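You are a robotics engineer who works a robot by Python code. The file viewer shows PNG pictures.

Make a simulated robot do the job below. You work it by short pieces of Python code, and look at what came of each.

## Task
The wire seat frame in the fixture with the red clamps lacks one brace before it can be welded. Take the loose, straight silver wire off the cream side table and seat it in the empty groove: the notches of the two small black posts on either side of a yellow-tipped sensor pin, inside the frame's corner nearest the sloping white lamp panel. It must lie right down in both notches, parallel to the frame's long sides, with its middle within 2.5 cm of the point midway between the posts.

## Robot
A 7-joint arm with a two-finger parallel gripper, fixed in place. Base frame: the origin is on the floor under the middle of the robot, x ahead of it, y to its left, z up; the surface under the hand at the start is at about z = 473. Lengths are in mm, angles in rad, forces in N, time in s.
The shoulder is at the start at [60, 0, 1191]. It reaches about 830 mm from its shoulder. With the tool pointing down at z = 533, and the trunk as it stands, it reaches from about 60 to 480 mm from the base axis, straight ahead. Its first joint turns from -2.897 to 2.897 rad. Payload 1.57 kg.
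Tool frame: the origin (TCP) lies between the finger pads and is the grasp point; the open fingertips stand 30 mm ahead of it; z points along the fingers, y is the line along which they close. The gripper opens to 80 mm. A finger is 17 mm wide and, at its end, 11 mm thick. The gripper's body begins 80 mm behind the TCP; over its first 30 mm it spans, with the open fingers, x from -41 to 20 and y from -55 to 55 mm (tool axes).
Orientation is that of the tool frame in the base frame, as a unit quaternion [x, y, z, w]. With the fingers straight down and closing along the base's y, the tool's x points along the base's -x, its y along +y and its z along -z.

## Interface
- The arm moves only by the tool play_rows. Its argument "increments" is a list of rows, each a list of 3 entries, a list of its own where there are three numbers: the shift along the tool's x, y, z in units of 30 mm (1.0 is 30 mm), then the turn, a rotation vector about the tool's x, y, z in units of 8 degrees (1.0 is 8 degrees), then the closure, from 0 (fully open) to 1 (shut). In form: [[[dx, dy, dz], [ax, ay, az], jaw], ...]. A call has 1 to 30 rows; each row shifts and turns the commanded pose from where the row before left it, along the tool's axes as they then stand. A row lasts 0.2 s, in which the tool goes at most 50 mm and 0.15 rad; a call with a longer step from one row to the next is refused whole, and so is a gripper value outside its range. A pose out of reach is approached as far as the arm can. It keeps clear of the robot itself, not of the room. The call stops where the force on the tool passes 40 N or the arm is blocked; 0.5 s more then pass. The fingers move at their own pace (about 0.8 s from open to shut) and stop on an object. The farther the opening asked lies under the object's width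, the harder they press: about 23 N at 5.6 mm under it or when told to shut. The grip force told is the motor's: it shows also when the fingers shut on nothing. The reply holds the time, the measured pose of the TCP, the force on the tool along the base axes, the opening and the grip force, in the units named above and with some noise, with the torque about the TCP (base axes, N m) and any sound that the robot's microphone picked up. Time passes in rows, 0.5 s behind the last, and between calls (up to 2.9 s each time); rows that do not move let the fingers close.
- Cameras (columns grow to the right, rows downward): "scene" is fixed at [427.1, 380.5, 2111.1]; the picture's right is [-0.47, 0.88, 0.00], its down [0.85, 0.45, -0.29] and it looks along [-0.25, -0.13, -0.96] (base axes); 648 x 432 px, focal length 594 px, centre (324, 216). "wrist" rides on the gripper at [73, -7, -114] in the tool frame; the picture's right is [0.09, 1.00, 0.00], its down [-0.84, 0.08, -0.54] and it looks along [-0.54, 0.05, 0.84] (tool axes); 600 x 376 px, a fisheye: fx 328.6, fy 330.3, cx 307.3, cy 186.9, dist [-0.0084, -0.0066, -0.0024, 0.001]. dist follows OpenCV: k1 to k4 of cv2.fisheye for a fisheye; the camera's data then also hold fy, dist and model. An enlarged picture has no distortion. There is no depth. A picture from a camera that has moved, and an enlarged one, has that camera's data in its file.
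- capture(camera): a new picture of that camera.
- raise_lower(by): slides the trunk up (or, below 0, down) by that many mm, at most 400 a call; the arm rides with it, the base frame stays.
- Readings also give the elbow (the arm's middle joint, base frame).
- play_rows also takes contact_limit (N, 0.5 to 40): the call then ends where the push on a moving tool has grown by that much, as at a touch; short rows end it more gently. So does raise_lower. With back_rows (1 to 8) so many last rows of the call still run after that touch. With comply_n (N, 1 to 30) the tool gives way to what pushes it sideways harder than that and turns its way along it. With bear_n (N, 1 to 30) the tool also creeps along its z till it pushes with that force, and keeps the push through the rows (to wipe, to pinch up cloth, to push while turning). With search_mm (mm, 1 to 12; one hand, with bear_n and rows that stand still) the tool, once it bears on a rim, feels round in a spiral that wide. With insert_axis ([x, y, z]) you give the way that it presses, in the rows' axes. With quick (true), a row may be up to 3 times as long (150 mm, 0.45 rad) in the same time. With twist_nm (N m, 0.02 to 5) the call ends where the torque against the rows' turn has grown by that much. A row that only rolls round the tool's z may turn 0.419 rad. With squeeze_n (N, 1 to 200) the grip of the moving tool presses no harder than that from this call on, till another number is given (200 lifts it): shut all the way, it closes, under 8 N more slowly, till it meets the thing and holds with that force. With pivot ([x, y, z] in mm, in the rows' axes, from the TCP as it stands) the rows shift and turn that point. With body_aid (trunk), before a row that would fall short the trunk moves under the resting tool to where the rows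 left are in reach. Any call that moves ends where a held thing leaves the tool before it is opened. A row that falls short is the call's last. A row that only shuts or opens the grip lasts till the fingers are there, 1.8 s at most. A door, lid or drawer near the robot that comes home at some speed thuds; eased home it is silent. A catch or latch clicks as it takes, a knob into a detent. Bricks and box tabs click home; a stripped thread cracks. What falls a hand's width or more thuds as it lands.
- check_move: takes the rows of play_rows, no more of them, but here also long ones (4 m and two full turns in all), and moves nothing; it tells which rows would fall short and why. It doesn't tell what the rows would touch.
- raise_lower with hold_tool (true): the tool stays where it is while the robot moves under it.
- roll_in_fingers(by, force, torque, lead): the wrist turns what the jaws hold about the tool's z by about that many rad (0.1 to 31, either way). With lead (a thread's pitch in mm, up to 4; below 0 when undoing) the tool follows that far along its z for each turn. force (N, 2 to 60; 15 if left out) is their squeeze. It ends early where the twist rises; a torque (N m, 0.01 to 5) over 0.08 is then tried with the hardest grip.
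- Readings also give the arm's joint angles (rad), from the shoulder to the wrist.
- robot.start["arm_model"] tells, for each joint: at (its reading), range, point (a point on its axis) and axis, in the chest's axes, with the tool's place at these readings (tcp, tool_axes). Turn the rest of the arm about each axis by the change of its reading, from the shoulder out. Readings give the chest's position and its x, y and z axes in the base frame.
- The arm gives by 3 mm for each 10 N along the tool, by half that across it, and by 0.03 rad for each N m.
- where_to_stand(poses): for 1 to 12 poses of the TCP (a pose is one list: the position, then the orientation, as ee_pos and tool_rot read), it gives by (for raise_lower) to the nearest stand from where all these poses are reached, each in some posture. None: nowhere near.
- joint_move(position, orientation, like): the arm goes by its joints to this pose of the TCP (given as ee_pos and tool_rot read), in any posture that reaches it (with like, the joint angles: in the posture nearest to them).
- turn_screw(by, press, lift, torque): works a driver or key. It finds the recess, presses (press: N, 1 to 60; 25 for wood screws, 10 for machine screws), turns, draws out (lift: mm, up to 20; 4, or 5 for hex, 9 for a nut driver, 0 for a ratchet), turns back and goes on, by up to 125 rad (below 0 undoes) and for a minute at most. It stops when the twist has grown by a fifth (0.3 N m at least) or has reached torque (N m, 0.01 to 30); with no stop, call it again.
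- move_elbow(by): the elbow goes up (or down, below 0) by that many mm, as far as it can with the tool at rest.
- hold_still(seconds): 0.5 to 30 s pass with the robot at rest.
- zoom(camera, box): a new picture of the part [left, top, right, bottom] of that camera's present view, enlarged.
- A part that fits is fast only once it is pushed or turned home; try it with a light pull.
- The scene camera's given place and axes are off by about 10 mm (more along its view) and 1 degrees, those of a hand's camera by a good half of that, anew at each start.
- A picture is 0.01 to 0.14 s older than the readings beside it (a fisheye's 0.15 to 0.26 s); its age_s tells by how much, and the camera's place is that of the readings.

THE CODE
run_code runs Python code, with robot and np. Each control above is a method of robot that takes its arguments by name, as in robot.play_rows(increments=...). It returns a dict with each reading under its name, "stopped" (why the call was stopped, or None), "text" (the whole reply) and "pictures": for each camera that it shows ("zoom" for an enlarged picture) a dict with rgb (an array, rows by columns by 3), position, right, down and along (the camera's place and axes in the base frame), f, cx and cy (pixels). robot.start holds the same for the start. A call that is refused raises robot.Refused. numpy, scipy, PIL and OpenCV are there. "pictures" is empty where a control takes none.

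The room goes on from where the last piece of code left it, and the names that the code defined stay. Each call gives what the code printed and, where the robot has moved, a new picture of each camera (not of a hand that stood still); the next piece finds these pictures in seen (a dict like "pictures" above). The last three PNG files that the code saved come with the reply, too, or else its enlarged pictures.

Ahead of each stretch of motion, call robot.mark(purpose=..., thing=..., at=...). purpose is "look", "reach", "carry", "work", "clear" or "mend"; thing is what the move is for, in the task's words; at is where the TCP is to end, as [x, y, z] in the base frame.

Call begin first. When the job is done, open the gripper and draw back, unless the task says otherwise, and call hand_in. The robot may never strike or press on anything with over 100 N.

Request:
begin()

```text
The code runs in /workdir/runs/start0.
t: 0.0
ee_pos: [-78.6, 422.1, 1147.4]
tool_rot: [0.0, 1.0, 0.0, 0.0]
contact_force: [-0.4, 0.8, 0.1]
ft_torque: [0.02, 0.02, 0.0]
opening: 79.9
gripper_force: 0.0
joint angles: [-2.62, 1.702, 1.136, 1.503, -1.682, -2.011, 1.065]
elbow: [-181.9, 173.2, 1243.4]
trunk travel left (down, up): [-566.0, 424.0]
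chest position: [0.9, -0.9, 1190.7]
chest axes: [[1.0, 0.0, 0.0], [0.0, 1.0, 0.0], [0.0, 0.0, 1.0]]
at 0 s; pictures: scene, wrist
```

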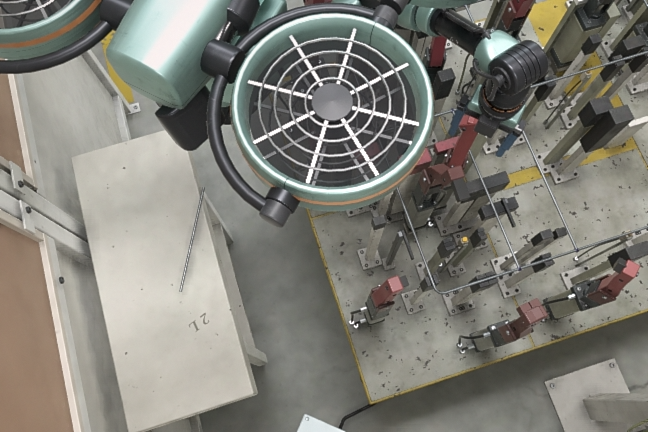

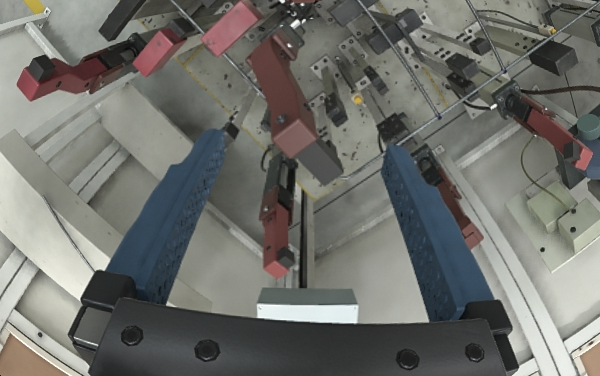

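```python
import json
print({k:v for k,v in robot.start.items() if k!='pictures'})
for k,p in robot.start['pictures'].items():
    print(k,{a:b for a,b in p.items() if a!='rgb'})
from PIL import Image
def save(p,name): Image.fromarray(p['rgb']).save(name)
z1=robot.zoom(camera='scene',box=[380,150,620,330])['pictures']['zoom'];save(z1,'a.png')
z2=robot.zoom(camera='scene',box=[110,175,290,305])['pictures']['zoom'];save(z2,'b.png')
z3=robot.zoom(camera='scene',box=[420,200,528,290])['pictures']['zoom'];save(z3,'c.png')
print({a:b for a,b in z1.items() if a!='rgb'},z1['rgb'].shape)
```

```text
{'stopped': None, 'text': 't: 0.0\nee_pos: [-78.6, 422.1, 1147.4]\ntool_rot: [0.0, 1.0, 0.0, 0.0]\ncontact_force: [-0.4, 0.8, 0.1]\nft_torque: [0.02, 0.02, 0.0]\nopening: 79.9\ngripper_force: 0.0\njoint angles: [-2.62, 1.702, 1.136, 1.503, -1.682, -2.011, 1.065]\nelbow: [-181.9, 173.2, 1243.4]\ntrunk travel left (down, up): [-566.0, 424.0]\nchest position: [0.9, -0.9, 1190.7]\nchest axes: [[1.0, 0.0, 0.0], [0.0, 1.0, 0.0], [0.0, 0.0, 1.0]]', 't': 0.0, 'ee_pos': [-78.6, 422.1, 1147.4], 'tool_rot': [0.0, 1.0, 0.0, 0.0], 'contact_force': [-0.4, 0.8, 0.1], 'ft_torque': [0.02, 0.02, 0.0], 'opening': 79.9, 'gripper_force': 0.0, 'joint angles': [-2.62, 1.702, 1.136, 1.503, -1.682, -2.011, 1.065], 'elbow': [-181.9, 173.2, 1243.4], 'trunk travel left (down, up)': [-566.0, 424.0], 'chest position': [0.9, -0.9, 1190.7], 'chest axes': [[1.0, 0.0, 0.0], [0.0, 1.0, 0.0], [0.0, 0.0, 1.0]], 'arm_model': {'at': [-2.61974, 1.70082, 1.13656, 1.50238, -1.68215, -2.0101, 1.06413], 'range': [[-2.86234, 2.86234], [-1.15192, 2.16421], [-2.56563, 2.56563], [0.03491, 2.56563], [-2.86234, 2.86234], [-2.00713, 2.00713], [-3.00197, 3.00197]], 'point': [[60.0, 0.0, 90.0], [60.0, 0.0, 0.0], [-17.4, 44.5, 11.7], [-182.8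, 171.3, 51.5], [-167.5, 260.6, 95.4], [-77.8, 422.0, 182.1], [-77.9, 422.0, 112.1]], 'axis': [[0.0, 0.0, -1.0], [0.4986, 0.8669, 0.0], [-0.8595, 0.4943, 0.1297], [0.1077, 0.4234, -0.8995], [0.4396, 0.7913, 0.425], [0.8742, -0.4855, -0.0003], [-0.0004, 0.0, -1.0]], 'slides': [False, False, False, False, False, False, False], 'tcp': [-77.9, 422.0, -42.9], 'tool_axes': [[-1.0, 0.0002, 0.0004], [0.0002, 1.0, 0.0], [-0.0004, 0.0, -1.0]]}}
scene {'position': array([ 427.1,  380.5, 2111.1]), 'right': array([-0.4714,  0.8819,  0.    ]), 'down': array([ 0.8453,  0.4518, -0.2853]), 'along': array([-0.2517, -0.1345, -0.9584]), 'f': 593.5, 'cx': 324.0, 'cy': 216.0, 'age_s': 0.104}
wrist {'position': array([-149.7,  415.7, 1260.8]), 'right': array([-0.0918,  0.9958,  0.    ]), 'down': array([0.8372, 0.0771, 0.5415]), 'along': array([ 0.5393,  0.0498, -0.8406]), 'f': 328.6, 'cx': 307.3, 'cy': 186.9, 'fy': 330.3, 'dist': array([-0.0084, -0.0066, -0.0024,  0.001 ]), 'model': 'fisheye', 'age_s': 0.189}
{'position': array([ 427.1,  380.5, 2111.1]), 'right': array([-0.4714,  0.8819,  0.    ]), 'down': array([ 0.8453,  0.4518, -0.2853]), 'along': array([-0.2517, -0.1345, -0.9584]), 'f': 1424.3, 'cx': -98.4, 'cy': 158.4, 'age_s': 0.104} (432, 648, 3)
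at 0 s; pictures: a.png, b.png, c.png
```

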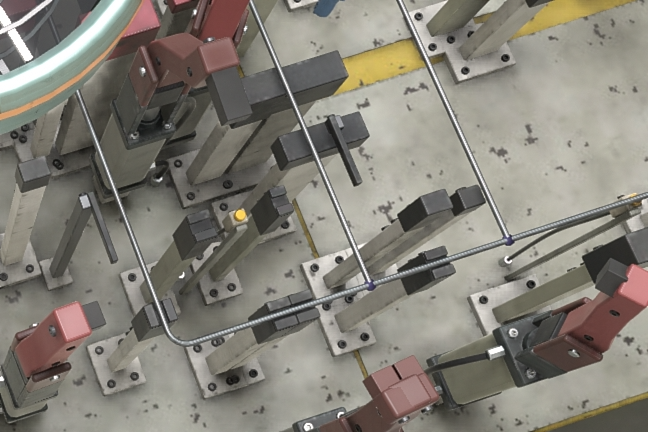

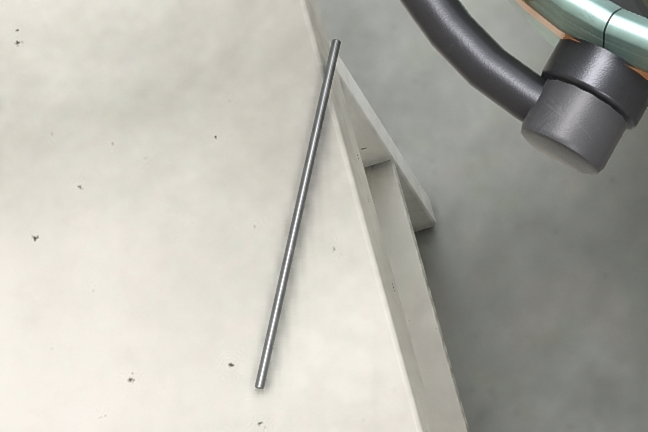

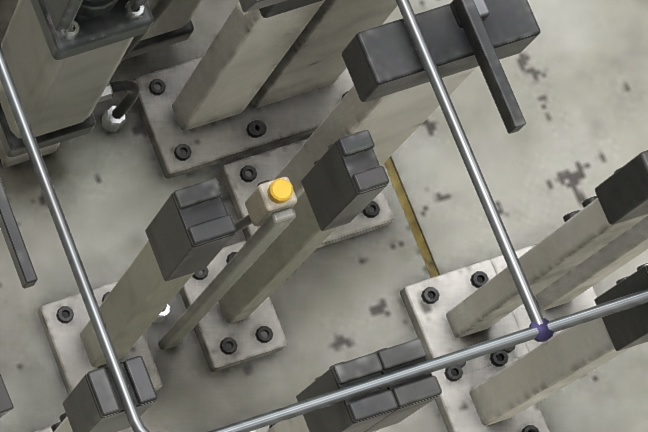

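```python
def zm(cam,box,name=None):
    p=robot.zoom(camera=cam,box=box)['pictures']['zoom']
    if name: save(p,name)
    return p
z4=zm('scene',[324,0,648,216],'a.png')
z5=zm('scene',[324,216,648,432],'b.png')
z6=zm('wrist',[270,0,510,160],'c.png')
print({a:b for a,b in z6.items() if a!='rgb'},z6['rgb'].shape)
```

```text
{'position': array([-149.7,  415.7, 1260.8]), 'right': array([-0.0918,  0.9958,  0.    ]), 'down': array([0.8372, 0.0771, 0.5415]), 'along': array([ 0.5393,  0.0498, -0.8406]), 'f': 624.9, 'cx': 80.2, 'cy': 563.6, 'age_s': 0.189} (600, 600, 3)
at 0 s; pictures: a.png, b.png, c.png
```

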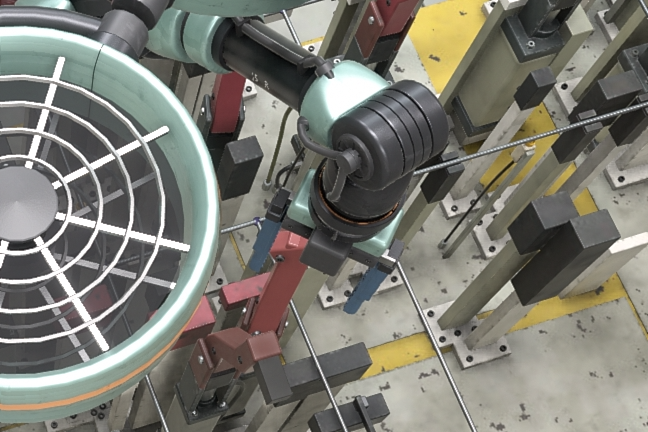

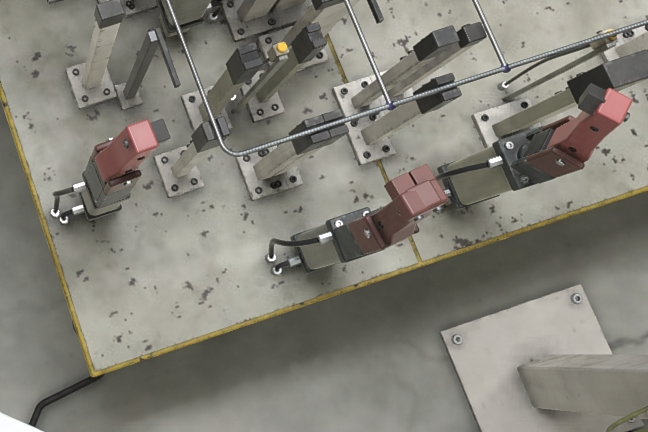

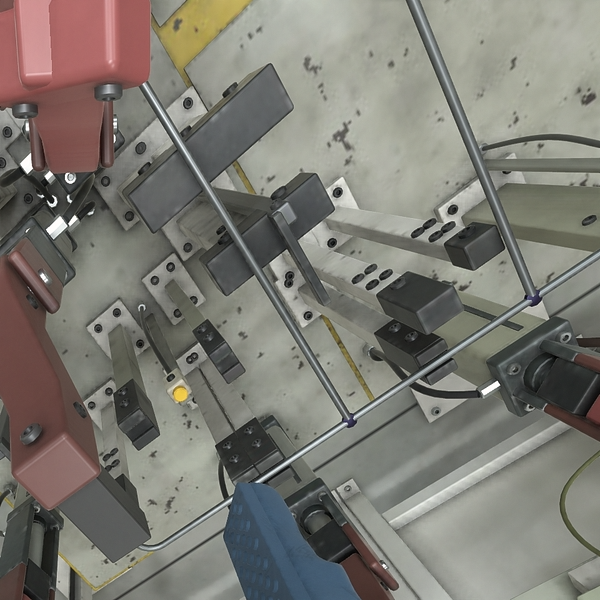

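```python
import cv2
from scipy.spatial.transform import Rotation as Rot
np.set_printoptions(precision=3,suppress=True)
def ray(p,u,v):
    if p.get('model')=='fisheye':
        K=np.array([[p['f'],0,p['cx']],[0,p['fy'],p['cy']],[0,0,1]])
        x,y=cv2.fisheye.undistortPoints(np.array([[[u,v]]],float),K,np.array(p['dist']))[0,0]
    else:
        x=(u-p['cx'])/p['f'];y=(v-p['cy'])/p['f']
    d=x*np.array(p['right'])+y*np.array(p['down'])+np.array(p['along'])
    return np.array(p['position'],float),d/np.linalg.norm(d)
def proj(p,X):
    d=np.array(X,float)-p['position']
    c=np.array([d@p['right'],d@p['down'],d@p['along']])
    if p.get('model')=='fisheye':
        r=np.hypot(c[0],c[1]);th=np.arctan2(r,c[2]);k=p['dist']
        td=th*(1+k[0]*th**2+k[1]*th**4+k[2]*th**6+k[3]*th**8)
        return np.array([p['cx']+p['f']*td*c[0]/r,p['cy']+p['fy']*td*c[1]/r])
    return np.array([p['cx']+p['f']*c[0]/c[2],p['cy']+p['f']*c[1]/c[2]])
def tri(*obs):
    A=np.zeros((3,3));b=np.zeros(3);rs=[ray(*o) for o in obs]
    for o,d in rs:
        M=np.eye(3)-np.outer(d,d);A+=M;b+=M@o
    X=np.linalg.solve(A,b)
    return X,[round(float(np.linalg.norm(np.cross(X-o,d))),1) for o,d in rs]
def atz(p,u,v,z):
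    o,d=ray(p,u,v);return o+d*(z-o[2])/d[2]
print('pin',tri((z3,280,188),(z6,181,394)))
print('w1',tri((z3,542,330),(z6,350,421)))
print('w2',tri((z1,508,240),(z6,533,298)))
for z in [473,600,700,800,900]:
    a=atz(z2,336,40,z);b=atz(z2,260,388,z);print(z,a,b,np.linalg.norm(a-b))
z7=zm('wrist',[320,60,400,135],'a.png')
z8=zm('scene',[0,100,330,432],'b.png')
z9=zm('wrist',[0,60,240,300],'c.png')
```

```text
pin (array([-15.133, 502.9  , 813.302]), [1.3, 1.3])
w1 (array([ -8.06 , 634.551, 814.225]), [4.7, 4.7])
w2 (array([-104.633,  729.452,  815.88 ]), [6.8, 6.8])
473 [  84.911 -201.316  473.   ] [377.756 -96.558 473.   ] 311.0182572156138
600 [ 111.441 -156.209  600.   ] [381.582 -59.572 600.   ] 286.9053711485953
700 [ 132.33  -120.691  700.   ] [384.594 -30.45  700.   ] 267.918846686376
800 [153.22  -85.173 800.   ] [387.606  -1.327 800.   ] 248.9323222241567
900 [174.109 -49.655 900.   ] [390.619  27.796 900.   ] 229.9457977619375
at 0 s; pictures: a.png, b.png, c.png
```

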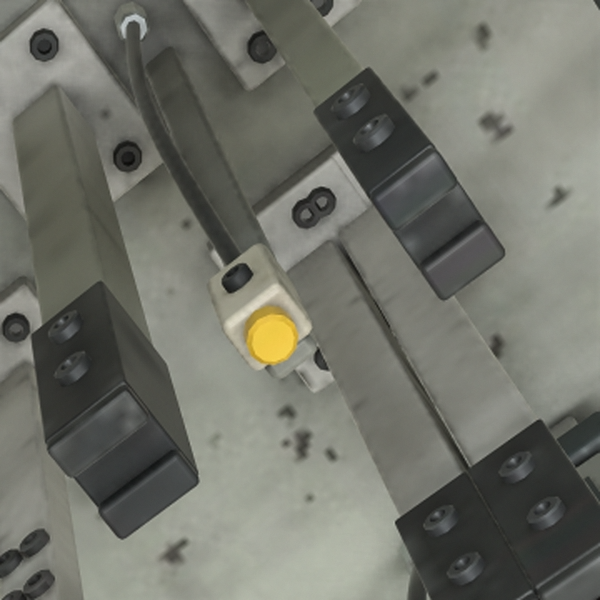

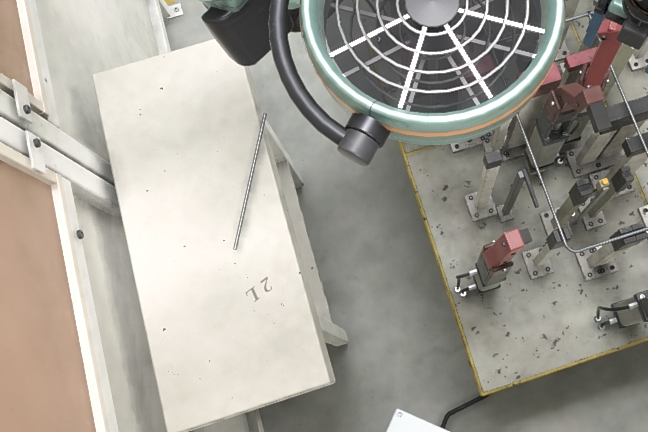

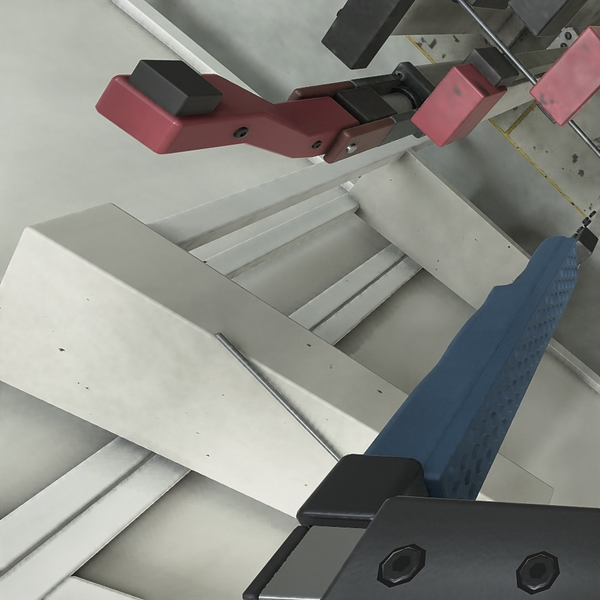

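```python
print('wire end',tri((z2,336,40),(z9,219,335)))
z10=zm('wrist',[10,180,110,280],'a.png')
z11=zm('scene',[440,218,494,266],'b.png')
z12=zm('scene',[150,180,240,300],'c.png')
for p in (z10,z11,z12): print(p['rgb'].shape,p['f'],p['cx'],p['cy'])
```

```text
wire end (array([168.356, -59.681, 869.852]), [0.8, 0.8])
(600, 600, 3) 882.4 1207.3 125.0
(432, 648, 3) 5341.1 -963.0 -18.0
(432, 648, 3) 2136.4 788.4 129.6
at 0 s; pictures: a.png, b.png, c.png
```

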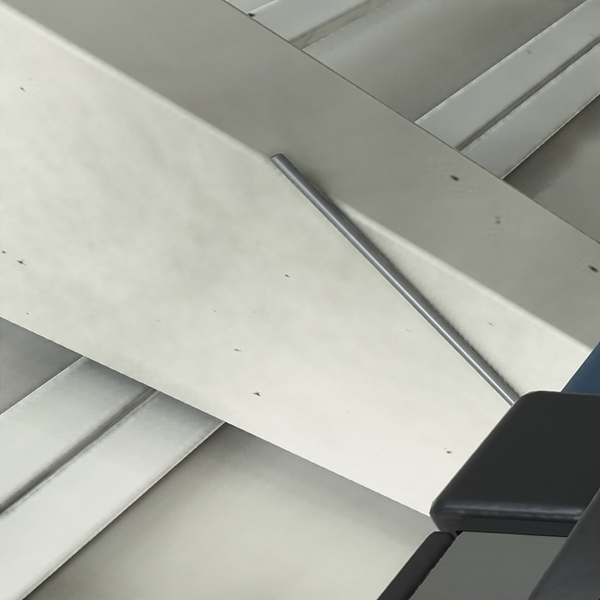

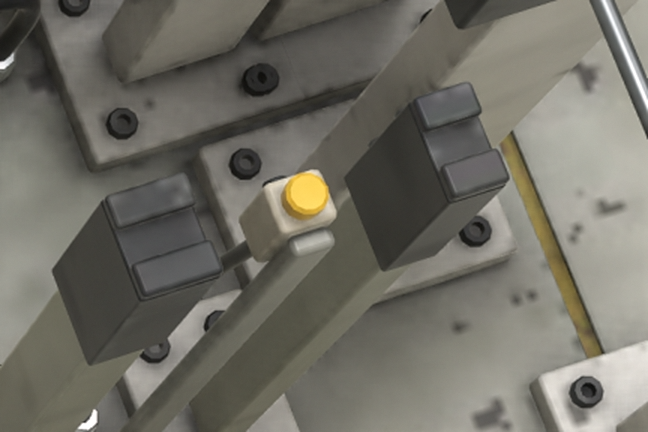

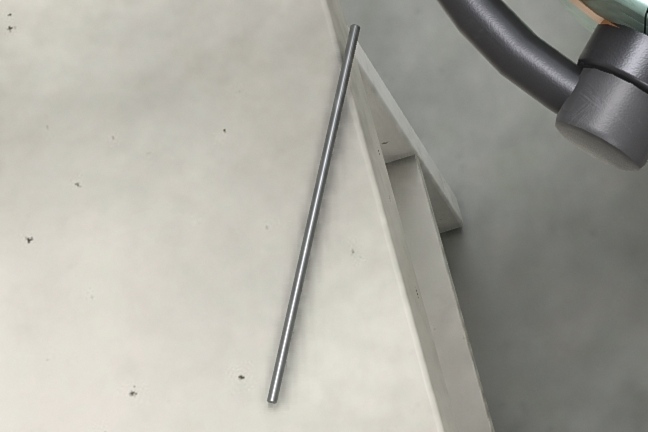

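```python
sA=[(105,198),(185,173),(193,205),(117,228),(133,265),(213,241),(222,272),(143,297)]
wA=[(48,445),(125,385),(147,415),(70,478),(100,508),(178,450),(199,483),(122,538)]
sB=[(417,98),(471,83),(481,112),(427,129),(443,166),(499,149),(508,180),(455,197)]
wB=[(372,195),(435,147),(455,180),(392,228),(425,270),(487,222),(505,255),(445,299)]
PA=np.array([tri((z11,*a),(z7,*b))[0] for a,b in zip(sA,wA)])
PB=np.array([tri((z11,*a),(z7,*b))[0] for a,b in zip(sB,wB)])
print(PA,PA.mean(0));print(PB,PB.mean(0))
print('pin',tri((z11,307,193),(z7,272,341)))
print('wire',tri((z12,355,26),(z10,276,158)))
z13=zm('scene',[400,100,520,220],'a.png')
z14=zm('wrist',[110,0,370,200],'b.png')
z15=zm('scene',[0,0,324,216],'c.png')
```

```text
[[ 10.858 459.648 815.904]
 [ -3.798 473.977 817.551]
 [  2.403 479.391 816.413]
 [ 16.969 465.193 817.39 ]
 [ 23.375 472.613 816.201]
 [  8.855 487.158 817.312]
 [ 15.265 492.437 818.015]
 [ 29.628 478.212 816.104]] [ 12.945 476.079 816.861]
[[-46.907 516.027 822.027]
 [-56.821 526.297 821.793]
 [-51.134 531.53  821.584]
 [-40.948 521.453 821.257]
 [-33.778 529.035 822.18 ]
 [-44.131 539.244 822.382]
 [-38.075 544.463 821.656]
 [-28.24  534.791 820.88 ]] [-42.504 530.355 821.72 ]
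pin (array([-14.503, 503.06 , 813.956]), [1.9, 1.9])
wire (array([168.248, -59.991, 870.006]), [0.1, 0.1])
at 0 s; pictures: a.png, b.png, c.png
```

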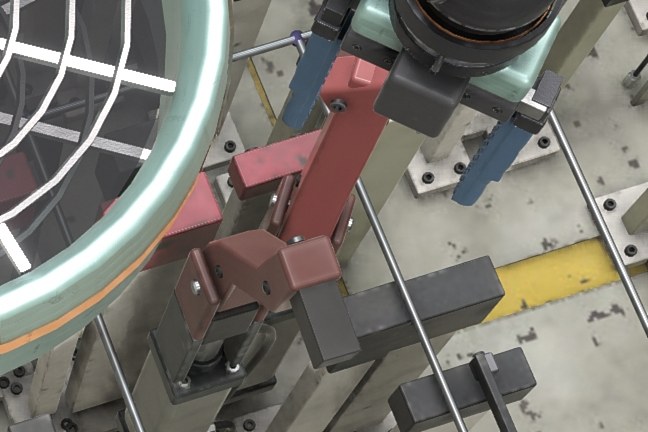

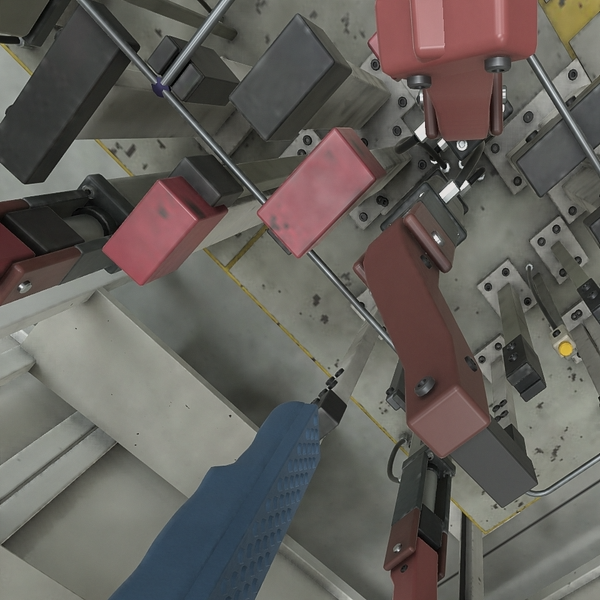

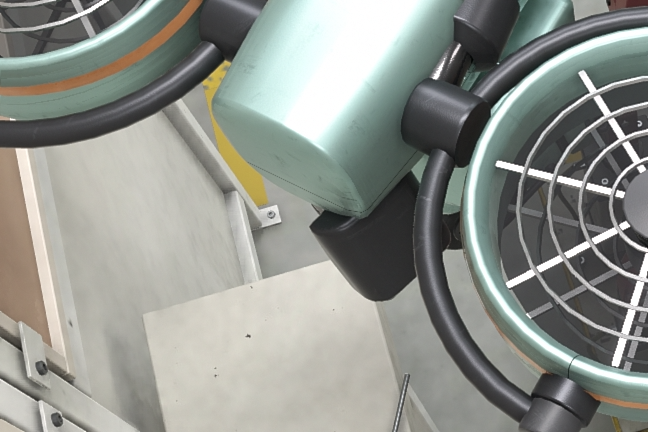

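```python
S0=robot.start['pictures']['scene'];W0=robot.start['pictures']['wrist']
for a,b in zip([(281,247),(330,236),(340,277),(292,290),(313,368),(360,350)],[(408,420),(455,385),(490,425),(441,458),(500,507),(537,478)]):
    print('clamp1',tri((z13,*a),(z14,*b)))
print('clamp2 screw',tri((z13,338,105),(z14,418,80)))
print('clamp3',tri((z13,230,157),(z14,258,212)),tri((z13,243,188),(z14,297,257)))
print('clamp front',tri((S0,392,287),(W0,278,266)))
print('weld',tri((z13,298,39),(z14,160,87)))
for nm,(u,v) in dict(corner=(182,343),short1=(80,95),short2=(165,325),cw1a=(255,5),cw1b=(370,286),w2=(508,240),far=(640,203)).items():
    print(nm,atz(z1,u,v,814))
def quat(yaw,tilt=None):
    # tool x azimuth yaw (deg), z down
    a=np.radians(yaw);x=np.array([np.cos(a),np.sin(a),0]);z=np.array([0,0,-1.]);y=np.cross(z,x)
    return Rot.from_matrix(np.c_[x,y,z])
a=atz(z12,355,26,870);b=atz(z12,272.5,402,870);print(a,b,(a+b)/2,np.linalg.norm(a-b),np.degrees(np.arctan2(*(b-a)[1::-1])))
m=(a+b)/2
for y1 in (199.7,19.7):
  for y2 in (135.5,315.5):
    print(y1,y2,robot.where_to_stand(poses=[[m[0],m[1],898]+list(quat(y1).as_quat()),[-15,503,845]+list(quat(y2).as_quat())])['text'])
```

```text
clamp1 (array([ -49.747,  397.841, 1042.707]), [1.6, 1.6])
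clamp1 (array([ -66.936,  416.879, 1045.034]), [0.2, 0.2])
clamp1 (array([ -49.842,  431.866, 1041.363]), [0.7, 0.7])
clamp1 (array([ -31.884,  412.719, 1039.304]), [1.0, 1.0])
clamp1 (array([  -2.149,  441.642, 1027.505]), [1.3, 1.3])
clamp1 (array([ -21.447,  457.62 , 1031.288]), [0.4, 0.4])
clamp2 screw (array([-163.426,  392.233,  997.228]), [2.9, 2.9])
clamp3 (array([-110.673,  341.08 ,  996.954]), [8.6, 8.6]) (array([-95.856, 355.513, 997.374]), [8.3, 8.3])
clamp front (array([186.644, 405.255, 944.457]), [0.6, 0.6])
weld (array([-146.741,  348.171, 1087.964]), [8.1, 8.1])
corner [120.935 507.783 814.   ]
short1 [-50.719 319.946 814.   ]
short2 [113.209 487.011 814.   ]
cw1a [-215.674  430.359  814.   ]
cw1b [ -9.236 638.877 814.   ]
w2 [-110.468  735.607  814.   ]
far [-202.613  832.184  814.   ]
[168.175 -60.084 870.   ] [389.564  18.871 870.   ] [278.869 -20.606 870.   ] 235.04668292195572 19.627992536740614
199.7 135.5 by: 0.0
199.7 315.5 by: 0.0
19.7 135.5 by: 0.0
19.7 315.5 by: 0.0
at 0 s; pictures: scene, wrist
```

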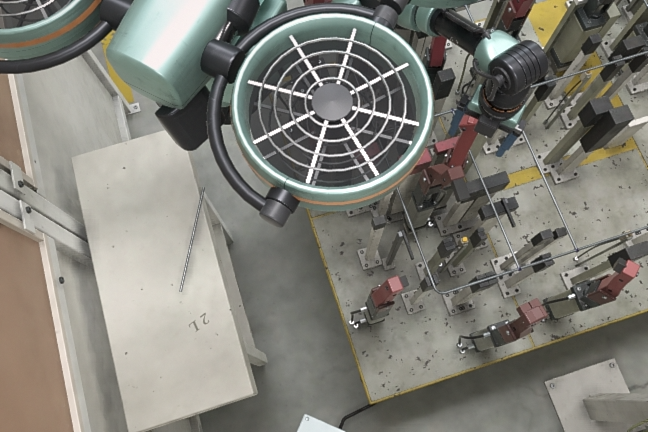

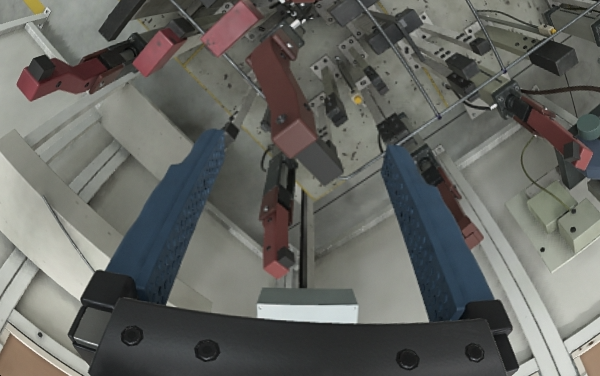

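```python
from scipy.interpolate import CubicSpline,PchipInterpolator
from scipy.spatial.transform import Slerp
AM=robot.start['arm_model']
def fk(q,chest):
    Rm=np.eye(3);t=np.zeros(3);pts=[];axs=[]
    for i in range(7):
        p=np.array(AM['point'][i]);a=np.array(AM['axis'][i]);a=a/np.linalg.norm(a)
        pts.append(Rm@p+t+chest);axs.append(Rm@a)
        Ri=Rot.from_rotvec(a*(q[i]-AM['at'][i])).as_matrix()
        t=t+Rm@(p-Ri@p);Rm=Rm@Ri
    return np.array(pts),np.array(axs),Rm@np.array(AM['tcp'])+t+chest,Rm@np.array(AM['tool_axes']).T
def rows_from(p0,R0,poses):
    rows=[];p=np.array(p0,float);Rr=R0
    for P,Q,j in poses:
        d=Rr.inv().apply(np.array(P)-p);w=(Rr.inv()*Q).as_rotvec()
        rows.append([list(map(float,d/30)),list(map(float,np.degrees(w)/8)),float(j)]);p=np.array(P,float);Rr=Q
    return rows
def ease(n,r=0.25):
    t=(np.arange(n)+.5)/n;v=np.minimum(1,np.minimum(t,1-t)/r);v=np.sin(v*np.pi/2);return np.cumsum(v)/v.sum()
def path(wps,R0,R1,j0,j1,n,rs=(0,1),js=(0,1)):
    wps=np.array(wps,float);s=np.r_[0,np.cumsum(np.linalg.norm(np.diff(wps,axis=0),axis=1))]
    cs=CubicSpline(s,wps,bc_type='natural');ss=np.linspace(0,s[-1],500);pp=cs(ss)
    L=np.r_[0,np.cumsum(np.linalg.norm(np.diff(pp,axis=0),axis=1))]
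    sl=Slerp([0,1],Rot.concatenate([R0,R1]));out=[]
    for e in ease(n):
        f=lambda ab:float(np.clip((e-ab[0])/(ab[1]-ab[0]),0,1))
        out.append((cs(np.interp(e*L[-1],L,ss)),sl(f(rs)),j0+(j1-j0)*f(js)))
    return out
st=robot.start
p0=np.array(st['ee_pos']);R0=Rot.from_quat(st['tool_rot'])
wd=(b-a)/np.linalg.norm(b-a)
g=m-18*wd;print(g)
P1=path([p0,[110,385,1140],[255,220,1095],[g[0]+4,g[1]+35,1020],[g[0],g[1],985]],R0,quat(199.6),0,0.5,22,js=(0.5,1))
rows=rows_from(p0,R0,P1)
print(np.array([p for p,_,_ in P1]).round())
print(max(np.linalg.norm(r[0])*30 for r in rows))
print(robot.check_move(increments=rows)['text'])
print('lamp',tri((S0,305,415),(W0,260,289)))
print('clamp4',tri((z5,420,190),(W0,472,236)),'clamp5',tri((z5,612,103),(W0,583,158)))
```

```text
[261.915 -26.653 870.   ]
[[ -73.  422. 1147.]
 [ -57.  420. 1147.]
 [ -32.  418. 1147.]
 [   1.  414. 1147.]
 [  38.  408. 1146.]
 [  75.  399. 1144.]
 [ 111.  384. 1140.]
 [ 145.  365. 1134.]
 [ 175.  341. 1127.]
 [ 202.  314. 1119.]
 [ 224.  284. 1111.]
 [ 243.  251. 1102.]
 [ 257.  215. 1094.]
 [ 266.  178. 1086.]
 [ 270.  140. 1078.]
 [ 272.  103. 1068.]
 [ 271.   66. 1054.]
 [ 268.   33. 1038.]
 [ 266.    6. 1018.]
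 [ 264.  -12. 1001.]
 [ 262.  -23.  989.]
 [ 262.  -27.  985.]]
38.93640587148018
would fall short: row 6, 7, 8, 9, 10, 11, 12, 13, 14, 15, 16, 17, 18 (row 6: the arm would meet the robot's body; short by 17.0 mm and 0.0 rad; the last pose is in reach with the trunk moved by -100.0 mm; with body_aid the robot looks for a place from which the rows are in reach)
lamp (array([487.433, 361.9  , 745.103]), [4.0, 4.0])
clamp4 (array([102.709, 665.869, 957.443]), [1.9, 1.9]) clamp5 (array([-50.014, 787.421, 981.612]), [8.1, 8.1])
at 0 s; pictures: scene, wrist
```

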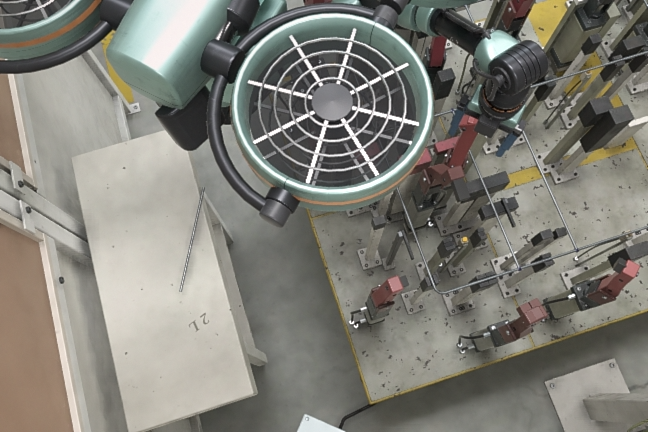

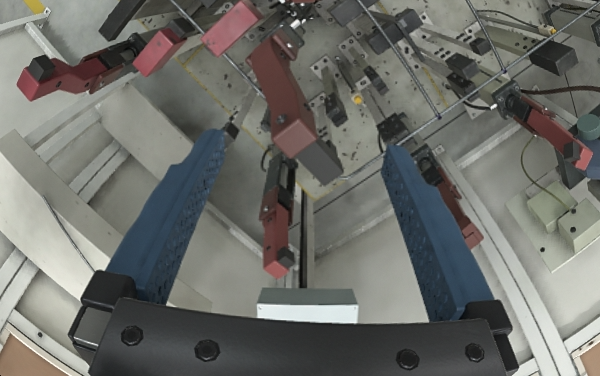

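```python
for z in (1350,1400,1450): print(atz(S0,333,102,z),atz(S0,278,207,z),atz(S0,432,105,z))
cands={
 'A':[p0,[60,430,1115],[190,350,1060],[275,180,1025],[g[0],g[1],985]],
 'B':[p0,[70,450,1105],[200,370,1045],[295,180,1015],[g[0],g[1],980]],
 'C':[p0,[70,470,1115],[230,420,1055],[325,200,1015],[g[0],g[1],980]],
}
for k,w in cands.items():
    P=path(w,R0,quat(199.6),0,0.5,22,js=(0.5,1));rows=rows_from(p0,R0,P)
    print(k,max(np.linalg.norm(r[0])*30 for r in rows),robot.check_move(increments=rows)['text'])
    rows=rows_from(p0,R0,P+[(np.array([g[0],g[1],898]),quat(199.6),0.5)])
    print(robot.check_move(increments=rows)['text'])
```

```text
[  72.312  205.379 1350.   ] [ 245.23   213.211 1350.   ] [  10.344  331.289 1350.   ]
[  95.619  216.883 1400.   ] [ 257.178  224.201 1400.   ] [  37.722  334.522 1400.   ]
[ 118.927  228.388 1450.   ] [ 269.126  235.191 1450.   ] [  65.101  337.755 1450.   ]
A 39.71086780605621 would fall short: row 18, 19, 20, 21 (row 18: joint 4 at its end (1 is at the shoulder); short by 10.0 mm and 0.0 rad; the last pose is in reach with the trunk moved by -100.0 mm; with body_aid the robot looks for a place from which the rows are in reach)
would fall short: row 18, 19, 20, 21, 22, 23 (row 18: joint 4 at its end (1 is at the shoulder); short by 10.0 mm and 0.0 rad; the last pose is in reach with the trunk moved by 50.0 mm; with body_aid the robot looks for a place from which the rows are in reach)
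B 41.9916113484164 would fall short: row 19, 20, 21 (row 19: joint 4 at its end (1 is at the shoulder); short by 23.0 mm and 0.017 rad; the last pose is in reach with the trunk moved by -100.0 mm; with body_aid the robot looks for a place from which the rows are in reach)
would fall short: row 19, 20, 21, 22, 23 (row 19: joint 4 at its end (1 is at the shoulder); short by 23.0 mm and 0.017 rad; the last pose is in reach with the trunk moved by 50.0 mm; with body_aid the robot looks for a place from which the rows are in reach)
C 46.157863536143864 would fall short: row 20, 21 (row 20: joint 4 at its end (1 is at the shoulder); short by 31.0 mm and 0.017 rad; the last pose is in reach with the trunk moved by -100.0 mm; with body_aid the robot looks for a place from which the rows are in reach)
would fall short: row 20, 21, 22, 23 (row 20: joint 4 at its end (1 is at the shoulder); short by 31.0 mm and 0.017 rad; the last pose is in reach with the trunk moved by 50.0 mm; with body_aid the robot looks for a place from which the rows are in reach)
at 0 s; pictures: scene, wrist
```

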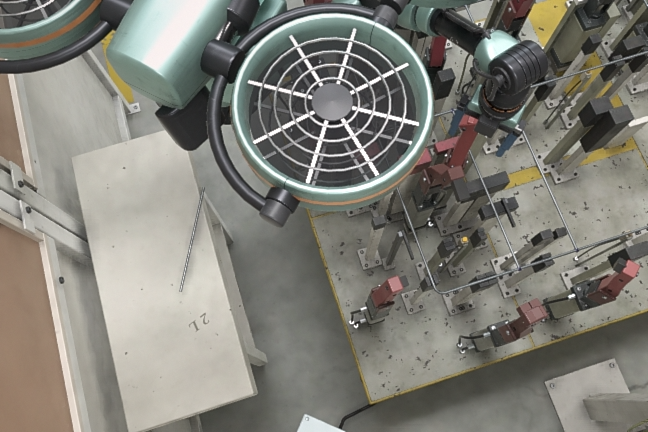

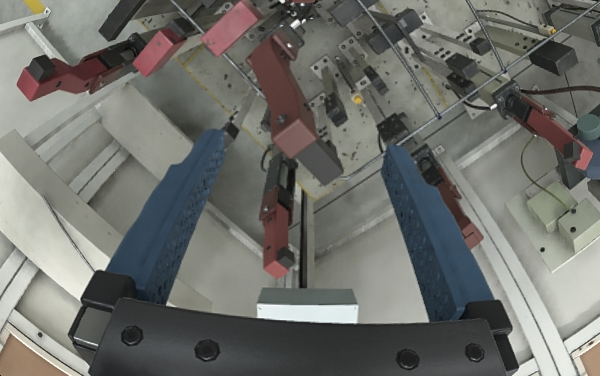

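```python
q=np.array(AM['at'])
for q4 in (0.035,0.2,0.4,0.6,1.5,2.4,2.5,2.5656):
    q[3]=q4;pts,_,_,_=fk(q,np.zeros(3));print(q4,np.linalg.norm(pts[5]-pts[1]))
U=(PB.mean(0)-PA.mean(0));U[2]=0;U/=np.linalg.norm(U);N=np.array([U[1],-U[0],0]);C=(PA.mean(0)+PB.mean(0))/2
print(U,N,C,np.degrees(np.arctan2(U[1],U[0])))
def Rplace(yaw,tilt):
    a=np.radians(yaw);u=np.array([np.cos(a),np.sin(a),0])
    return Rot.from_rotvec(u*np.radians(tilt))*quat(yaw)
Rp=Rplace(135.6,10);print(Rp.as_matrix())
pp=C+18*U-Rp.apply([0,0,28])
for dz in (0,20,40,60):
    print(dz,robot.where_to_stand(poses=[[g[0],g[1],898+dz]+list(quat(199.6).as_quat()),list(pp)+list(Rp.as_quat())])['text'])
for z in (950,1000,1050): print(atz(W0,40,80,z),atz(W0,157,52,z),atz(W0,230,28,z))
```

```text
0.035 601.0564356328596
0.2 603.1245413604573
0.4 600.1317369137756
0.6 591.1426145611929
1.5 480.26077119901225
2.4 273.756226559595
2.5 246.5544593491982
2.5656 228.37106836049864
[-0.715  0.7    0.   ] [0.7   0.715 0.   ] [-14.78  503.217 819.291] 135.61232012515902
[[-0.714  0.689 -0.121]
 [ 0.7    0.704 -0.124]
 [-0.    -0.174 -0.985]]
0 by: -200.0
20 by: -200.0
40 by: -200.0
60 by: -200.0
[-73.832  95.846 950.   ] [-94.908 270.445 950.   ] [-117.966  346.418  950.   ]
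[ -86.037  147.303 1000.   ] [-103.723  293.813 1000.   ] [-123.071  357.564 1000.   ]
[ -98.242  198.759 1050.   ] [-112.537  317.181 1050.   ] [-128.177  368.71  1050.   ]
at 0 s; pictures: scene, wrist
```

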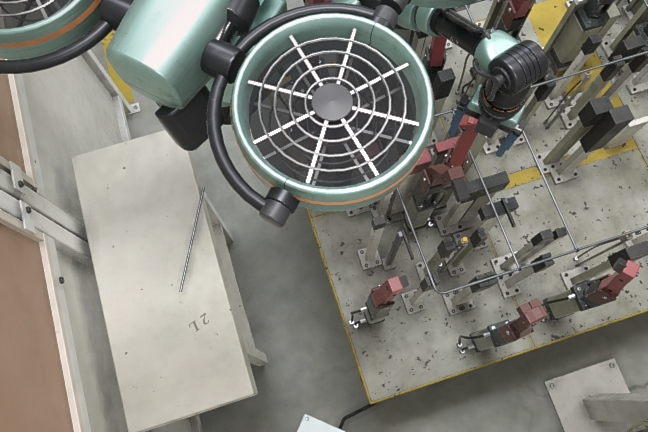

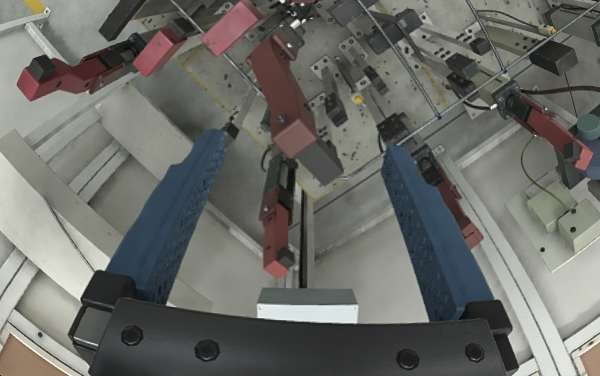

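```python
def wts(p,Rr): return robot.where_to_stand(poses=[list(map(float,p))+list(map(float,Rr.as_quat()))])['text']
for off in (-18,0,18):
    gg=m+off*wd
    print('pick',off,[(h,wts([gg[0],gg[1],898-h],quat(199.6))) for h in (-60,0,30,60,100)])
for al in (-18,0,18):
  for tl in (0,6,10,14):
    Rp=Rplace(135.6,tl);pp=C+al*U-Rp.apply([0,0,28])
    print('place',al,tl,[(h,wts(pp-[0,0,h],Rp)) for h in (0,30,60,100)])
```

```text
pick -18 [(-60, 'by: 100.0'), (0, 'by: 100.0'), (30, 'by: 100.0'), (60, 'by: 0.0'), (100, 'by: 0.0')]
pick 0 [(-60, 'by: -100.0'), (0, 'by: 0.0'), (30, 'by: 0.0'), (60, 'by: 0.0'), (100, 'by: 0.0')]
pick 18 [(-60, 'by: 0.0'), (0, 'by: 0.0'), (30, 'by: 0.0'), (60, 'by: 0.0'), (100, 'by: 0.0')]
place -18 0 [(0, 'by: -100.0'), (30, 'by: -100.0'), (60, 'by: -200.0'), (100, 'by: -200.0')]
place -18 6 [(0, 'by: -100.0'), (30, 'by: -100.0'), (60, 'by: -200.0'), (100, 'by: -200.0')]
place -18 10 [(0, 'by: -100.0'), (30, 'by: -100.0'), (60, 'by: -200.0'), (100, 'by: -200.0')]
place -18 14 [(0, 'by: -100.0'), (30, 'by: -100.0'), (60, 'by: -200.0'), (100, 'by: -200.0')]
place 0 0 [(0, 'by: -100.0'), (30, 'by: -100.0'), (60, 'by: -200.0'), (100, 'by: -200.0')]
place 0 6 [(0, 'by: -100.0'), (30, 'by: -100.0'), (60, 'by: -200.0'), (100, 'by: -200.0')]
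place 0 10 [(0, 'by: -100.0'), (30, 'by: -100.0'), (60, 'by: -200.0'), (100, 'by: -200.0')]
place 0 14 [(0, 'by: -100.0'), (30, 'by: -100.0'), (60, 'by: -200.0'), (100, 'by: -200.0')]
place 18 0 [(0, 'by: -100.0'), (30, 'by: -100.0'), (60, 'by: -200.0'), (100, 'by: -200.0')]
place 18 6 [(0, 'by: -100.0'), (30, 'by: -100.0'), (60, 'by: -200.0'), (100, 'by: -200.0')]
place 18 10 [(0, 'by: -100.0'), (30, 'by: -100.0'), (60, 'by: -200.0'), (100, 'by: -200.0')]
place 18 14 [(0, 'by: -100.0'), (30, 'by: -100.0'), (60, 'by: -200.0'), (100, 'by: -200.0')]
at 0 s; pictures: scene, wrist
```

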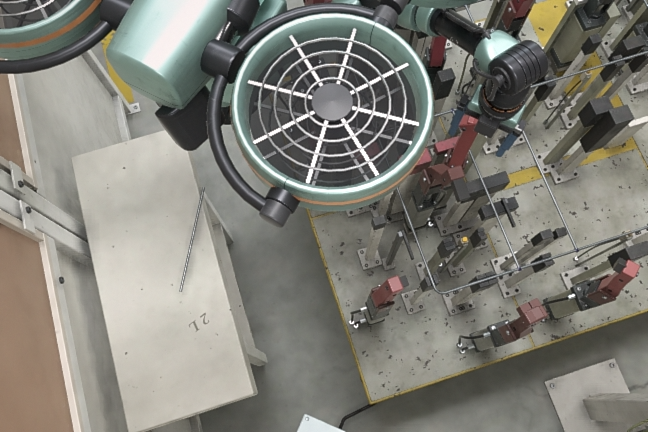

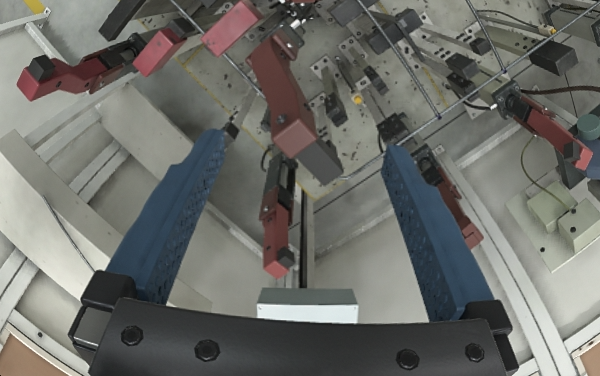

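```python
print(wts([-15,503,845],quat(135.5)),wts([-15,503,845],quat(315.5)))
for al,tl in ((0,0),(18,10),(-18,16)):
  for yaw in (135.6,315.6):
    for h in (0,60):
        Rp=Rplace(135.6,tl)*Rot.from_rotvec([0,0,np.radians(yaw-135.6)]);pp=C+al*U-Rp.apply([0,0,28])-[0,0,h]
        P=path([p0,[20,540,1050],pp],R0,Rp,0,0,20)
        print(al,tl,yaw,h,robot.check_move(increments=rows_from(p0,R0,P))['text'])
```

```text
by: -100.0 by: -100.0
0 0 135.6 0 every row is in reach
0 0 135.6 60 every row is in reach
0 0 315.6 0 every row is in reach
0 0 315.6 60 every row is in reach
18 10 135.6 0 every row is in reach
18 10 135.6 60 every row is in reach
18 10 315.6 0 every row is in reach
18 10 315.6 60 every row is in reach
-18 16 135.6 0 every row is in reach
-18 16 135.6 60 every row is in reach
-18 16 315.6 0 every row is in reach
-18 16 315.6 60 every row is in reach
at 0 s; pictures: scene, wrist
```

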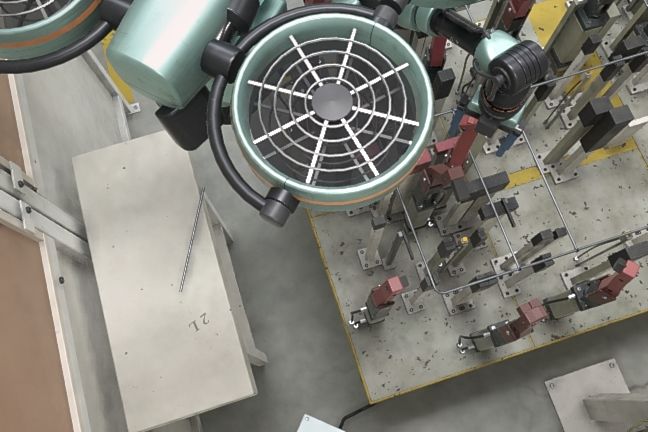

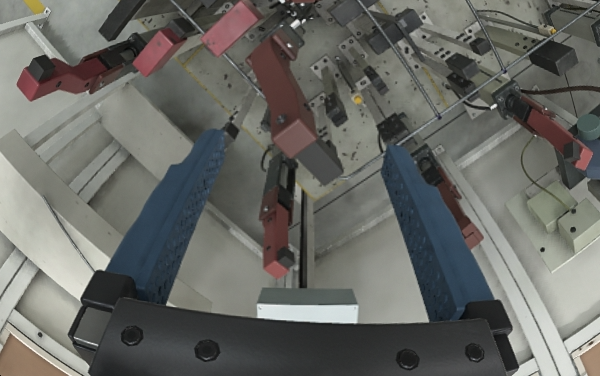

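```python
Rp=Rplace(135.6,10);pp=C+18*U-Rp.apply([0,0,28])-[0,0,80]
t=robot.check_move(increments=rows_from(p0,R0,path([p0,[20,540,1050],pp],R0,Rp,0,0,20)))['text'];print(t)
assert 'every row' in t
pre=np.array([*(g+32*wd)[:2],975.])
robot.mark(purpose='reach',thing='loose silver wire',at=[float(g[0]),float(g[1]),898.])
r=robot.raise_lower(by=70,hold_tool=True);print(r['text'])
def pose(r): return np.array(r['ee_pos']),Rot.from_quat(r['tool_rot'])
p,Rr=pose(r)
P=path([p,[60,425,1125],[200,340,1075],[290,170,1030],pre],Rr,quat(199.6),0,0.5,21,js=(0.5,1));rows=rows_from(p,Rr,P)
t=robot.check_move(increments=rows)['text'];print(t)
if 'every row' in t:
    r=robot.play_rows(increments=rows);print(r['text']);r1=r
```

```text
every row is in reach
t: 1.6
ee_pos: [-76.9, 422.3, 1146.8]
tool_rot: [0.0, 1.0, 0.0, -0.001]
contact_force: [-1.0, -0.8, -0.6]
ft_torque: [0.02, 0.03, 0.01]
opening: 79.9
gripper_force: 0.1
joint angles: [-2.665, 1.574, 1.229, 1.616, -1.59, -1.913, 1.045]
elbow: [-193.3, 163.9, 1270.0]
trunk travel left (down, up): [-636.0, 354.0]
chest position: [0.4, 0.4, 1259.8]
chest axes: [[1.0, 0.0, 0.0], [0.0, 1.0, 0.0], [0.0, 0.0, 1.0]]
every row is in reach
t: 6.1
ee_pos: [292.9, -18.0, 973.6]
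tool_rot: [-0.171, 0.985, 0.003, 0.0]
contact_force: [0.7, 0.9, -0.2]
ft_torque: [0.01, 0.03, 0.01]
opening: 39.6
gripper_force: 0.0
joint angles: [-1.206, 1.424, 1.791, 2.522, -1.306, -1.569, -1.677]
elbow: [195.7, 267.5, 1207.9]
joints allow a turn about the tool's z of: [4.712, -1.396]
trunk travel left (down, up): [-636.0, 354.0]
chest position: [0.4, 0.4, 1260.3]
chest axes: [[1.0, 0.0, 0.0], [0.0, 1.0, 0.0], [0.0, 0.0, 1.0]]
at 6 s; pictures: scene, wrist
```

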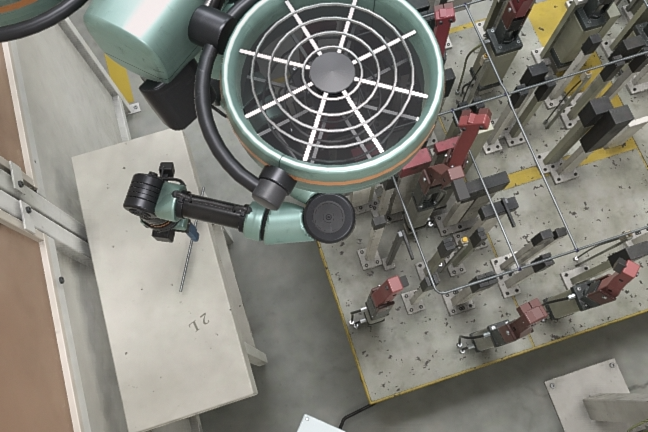

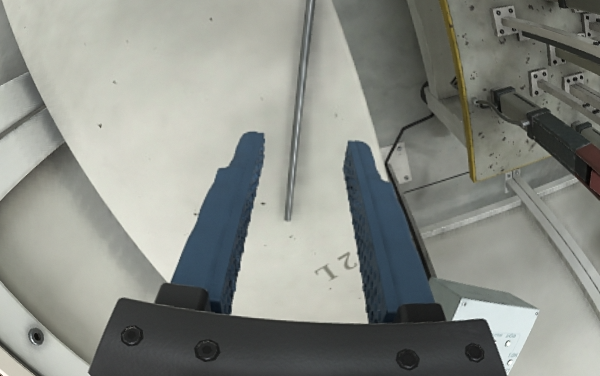

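```python
W1=seen['wrist'];S1=seen['scene']
print({a:b for a,b in W1.items() if a!='rgb'})
p,Rr=pose(r1)
print('cam in tool',Rr.inv().apply(W1['position']-p),Rr.inv().apply([W1['right'],W1['down'],W1['along']]))
print('cam in tool 0',R0.inv().apply(W0['position']-p0),R0.inv().apply([W0['right'],W0['down'],W0['along']]))
y1=zm('wrist',[220,100,390,270],'a.png')
y2=zm('wrist',[80,0,340,260],'b.png')
y3=zm('scene',[100,240,260,350],'c.png')
for y in (y1,y2): print({a:b for a,b in y.items() if a!='rgb'})
for x in (8.5,-8.5):
  for yy in (-30.8,-19.8,19.8,30.8): print(x,yy,proj(y1,p+Rr.apply([x,yy,30])))
print(proj(y1,b),proj(W1,b),proj(W1,g))
```

```text
{'position': array([ 226.3,  -49.8, 1087.8]), 'right': array([-0.423,  0.906,  0.005]), 'down': array([0.762, 0.353, 0.544]), 'along': array([ 0.491,  0.234, -0.839]), 'f': 328.6, 'cx': 307.3, 'cy': 186.9, 'fy': 330.3, 'dist': array([-0.008, -0.007, -0.002,  0.001]), 'model': 'fisheye', 'age_s': 0.189}
cam in tool [  73.304   -6.816 -114.318] [[ 0.093  0.996  0.001]
 [-0.836  0.079 -0.542]
 [-0.54   0.049  0.84 ]]
cam in tool 0 [  71.1   -6.4 -113.4] [[ 0.092  0.996  0.   ]
 [-0.837  0.077 -0.541]
 [-0.539  0.05   0.841]]
{'position': array([ 226.3,  -49.8, 1087.8]), 'right': array([-0.423,  0.906,  0.005]), 'down': array([0.762, 0.353, 0.544]), 'along': array([ 0.491,  0.234, -0.839]), 'f': 1105.3, 'cx': 308.4, 'cy': 307.0, 'age_s': 0.189}
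{'position': array([ 226.3,  -49.8, 1087.8]), 'right': array([-0.423,  0.906,  0.005]), 'down': array([0.762, 0.353, 0.544]), 'along': array([ 0.491,  0.234, -0.839]), 'f': 546.8, 'cx': 538.2, 'cy': 445.3, 'age_s': 0.189}
8.5 -30.8 [ 96.424 122.107]
8.5 -19.8 [174.959 128.893]
8.5 19.8 [453.194 152.933]
8.5 30.8 [529.258 159.505]
-8.5 -30.8 [ 97.648 228.134]
-8.5 -19.8 [171.805 234.191]
-8.5 19.8 [434.761 255.672]
-8.5 30.8 [506.712 261.549]
[277.256 426.512] [298.08  222.463] [314.705  60.276]
at 6 s; pictures: a.png, b.png, c.png
```

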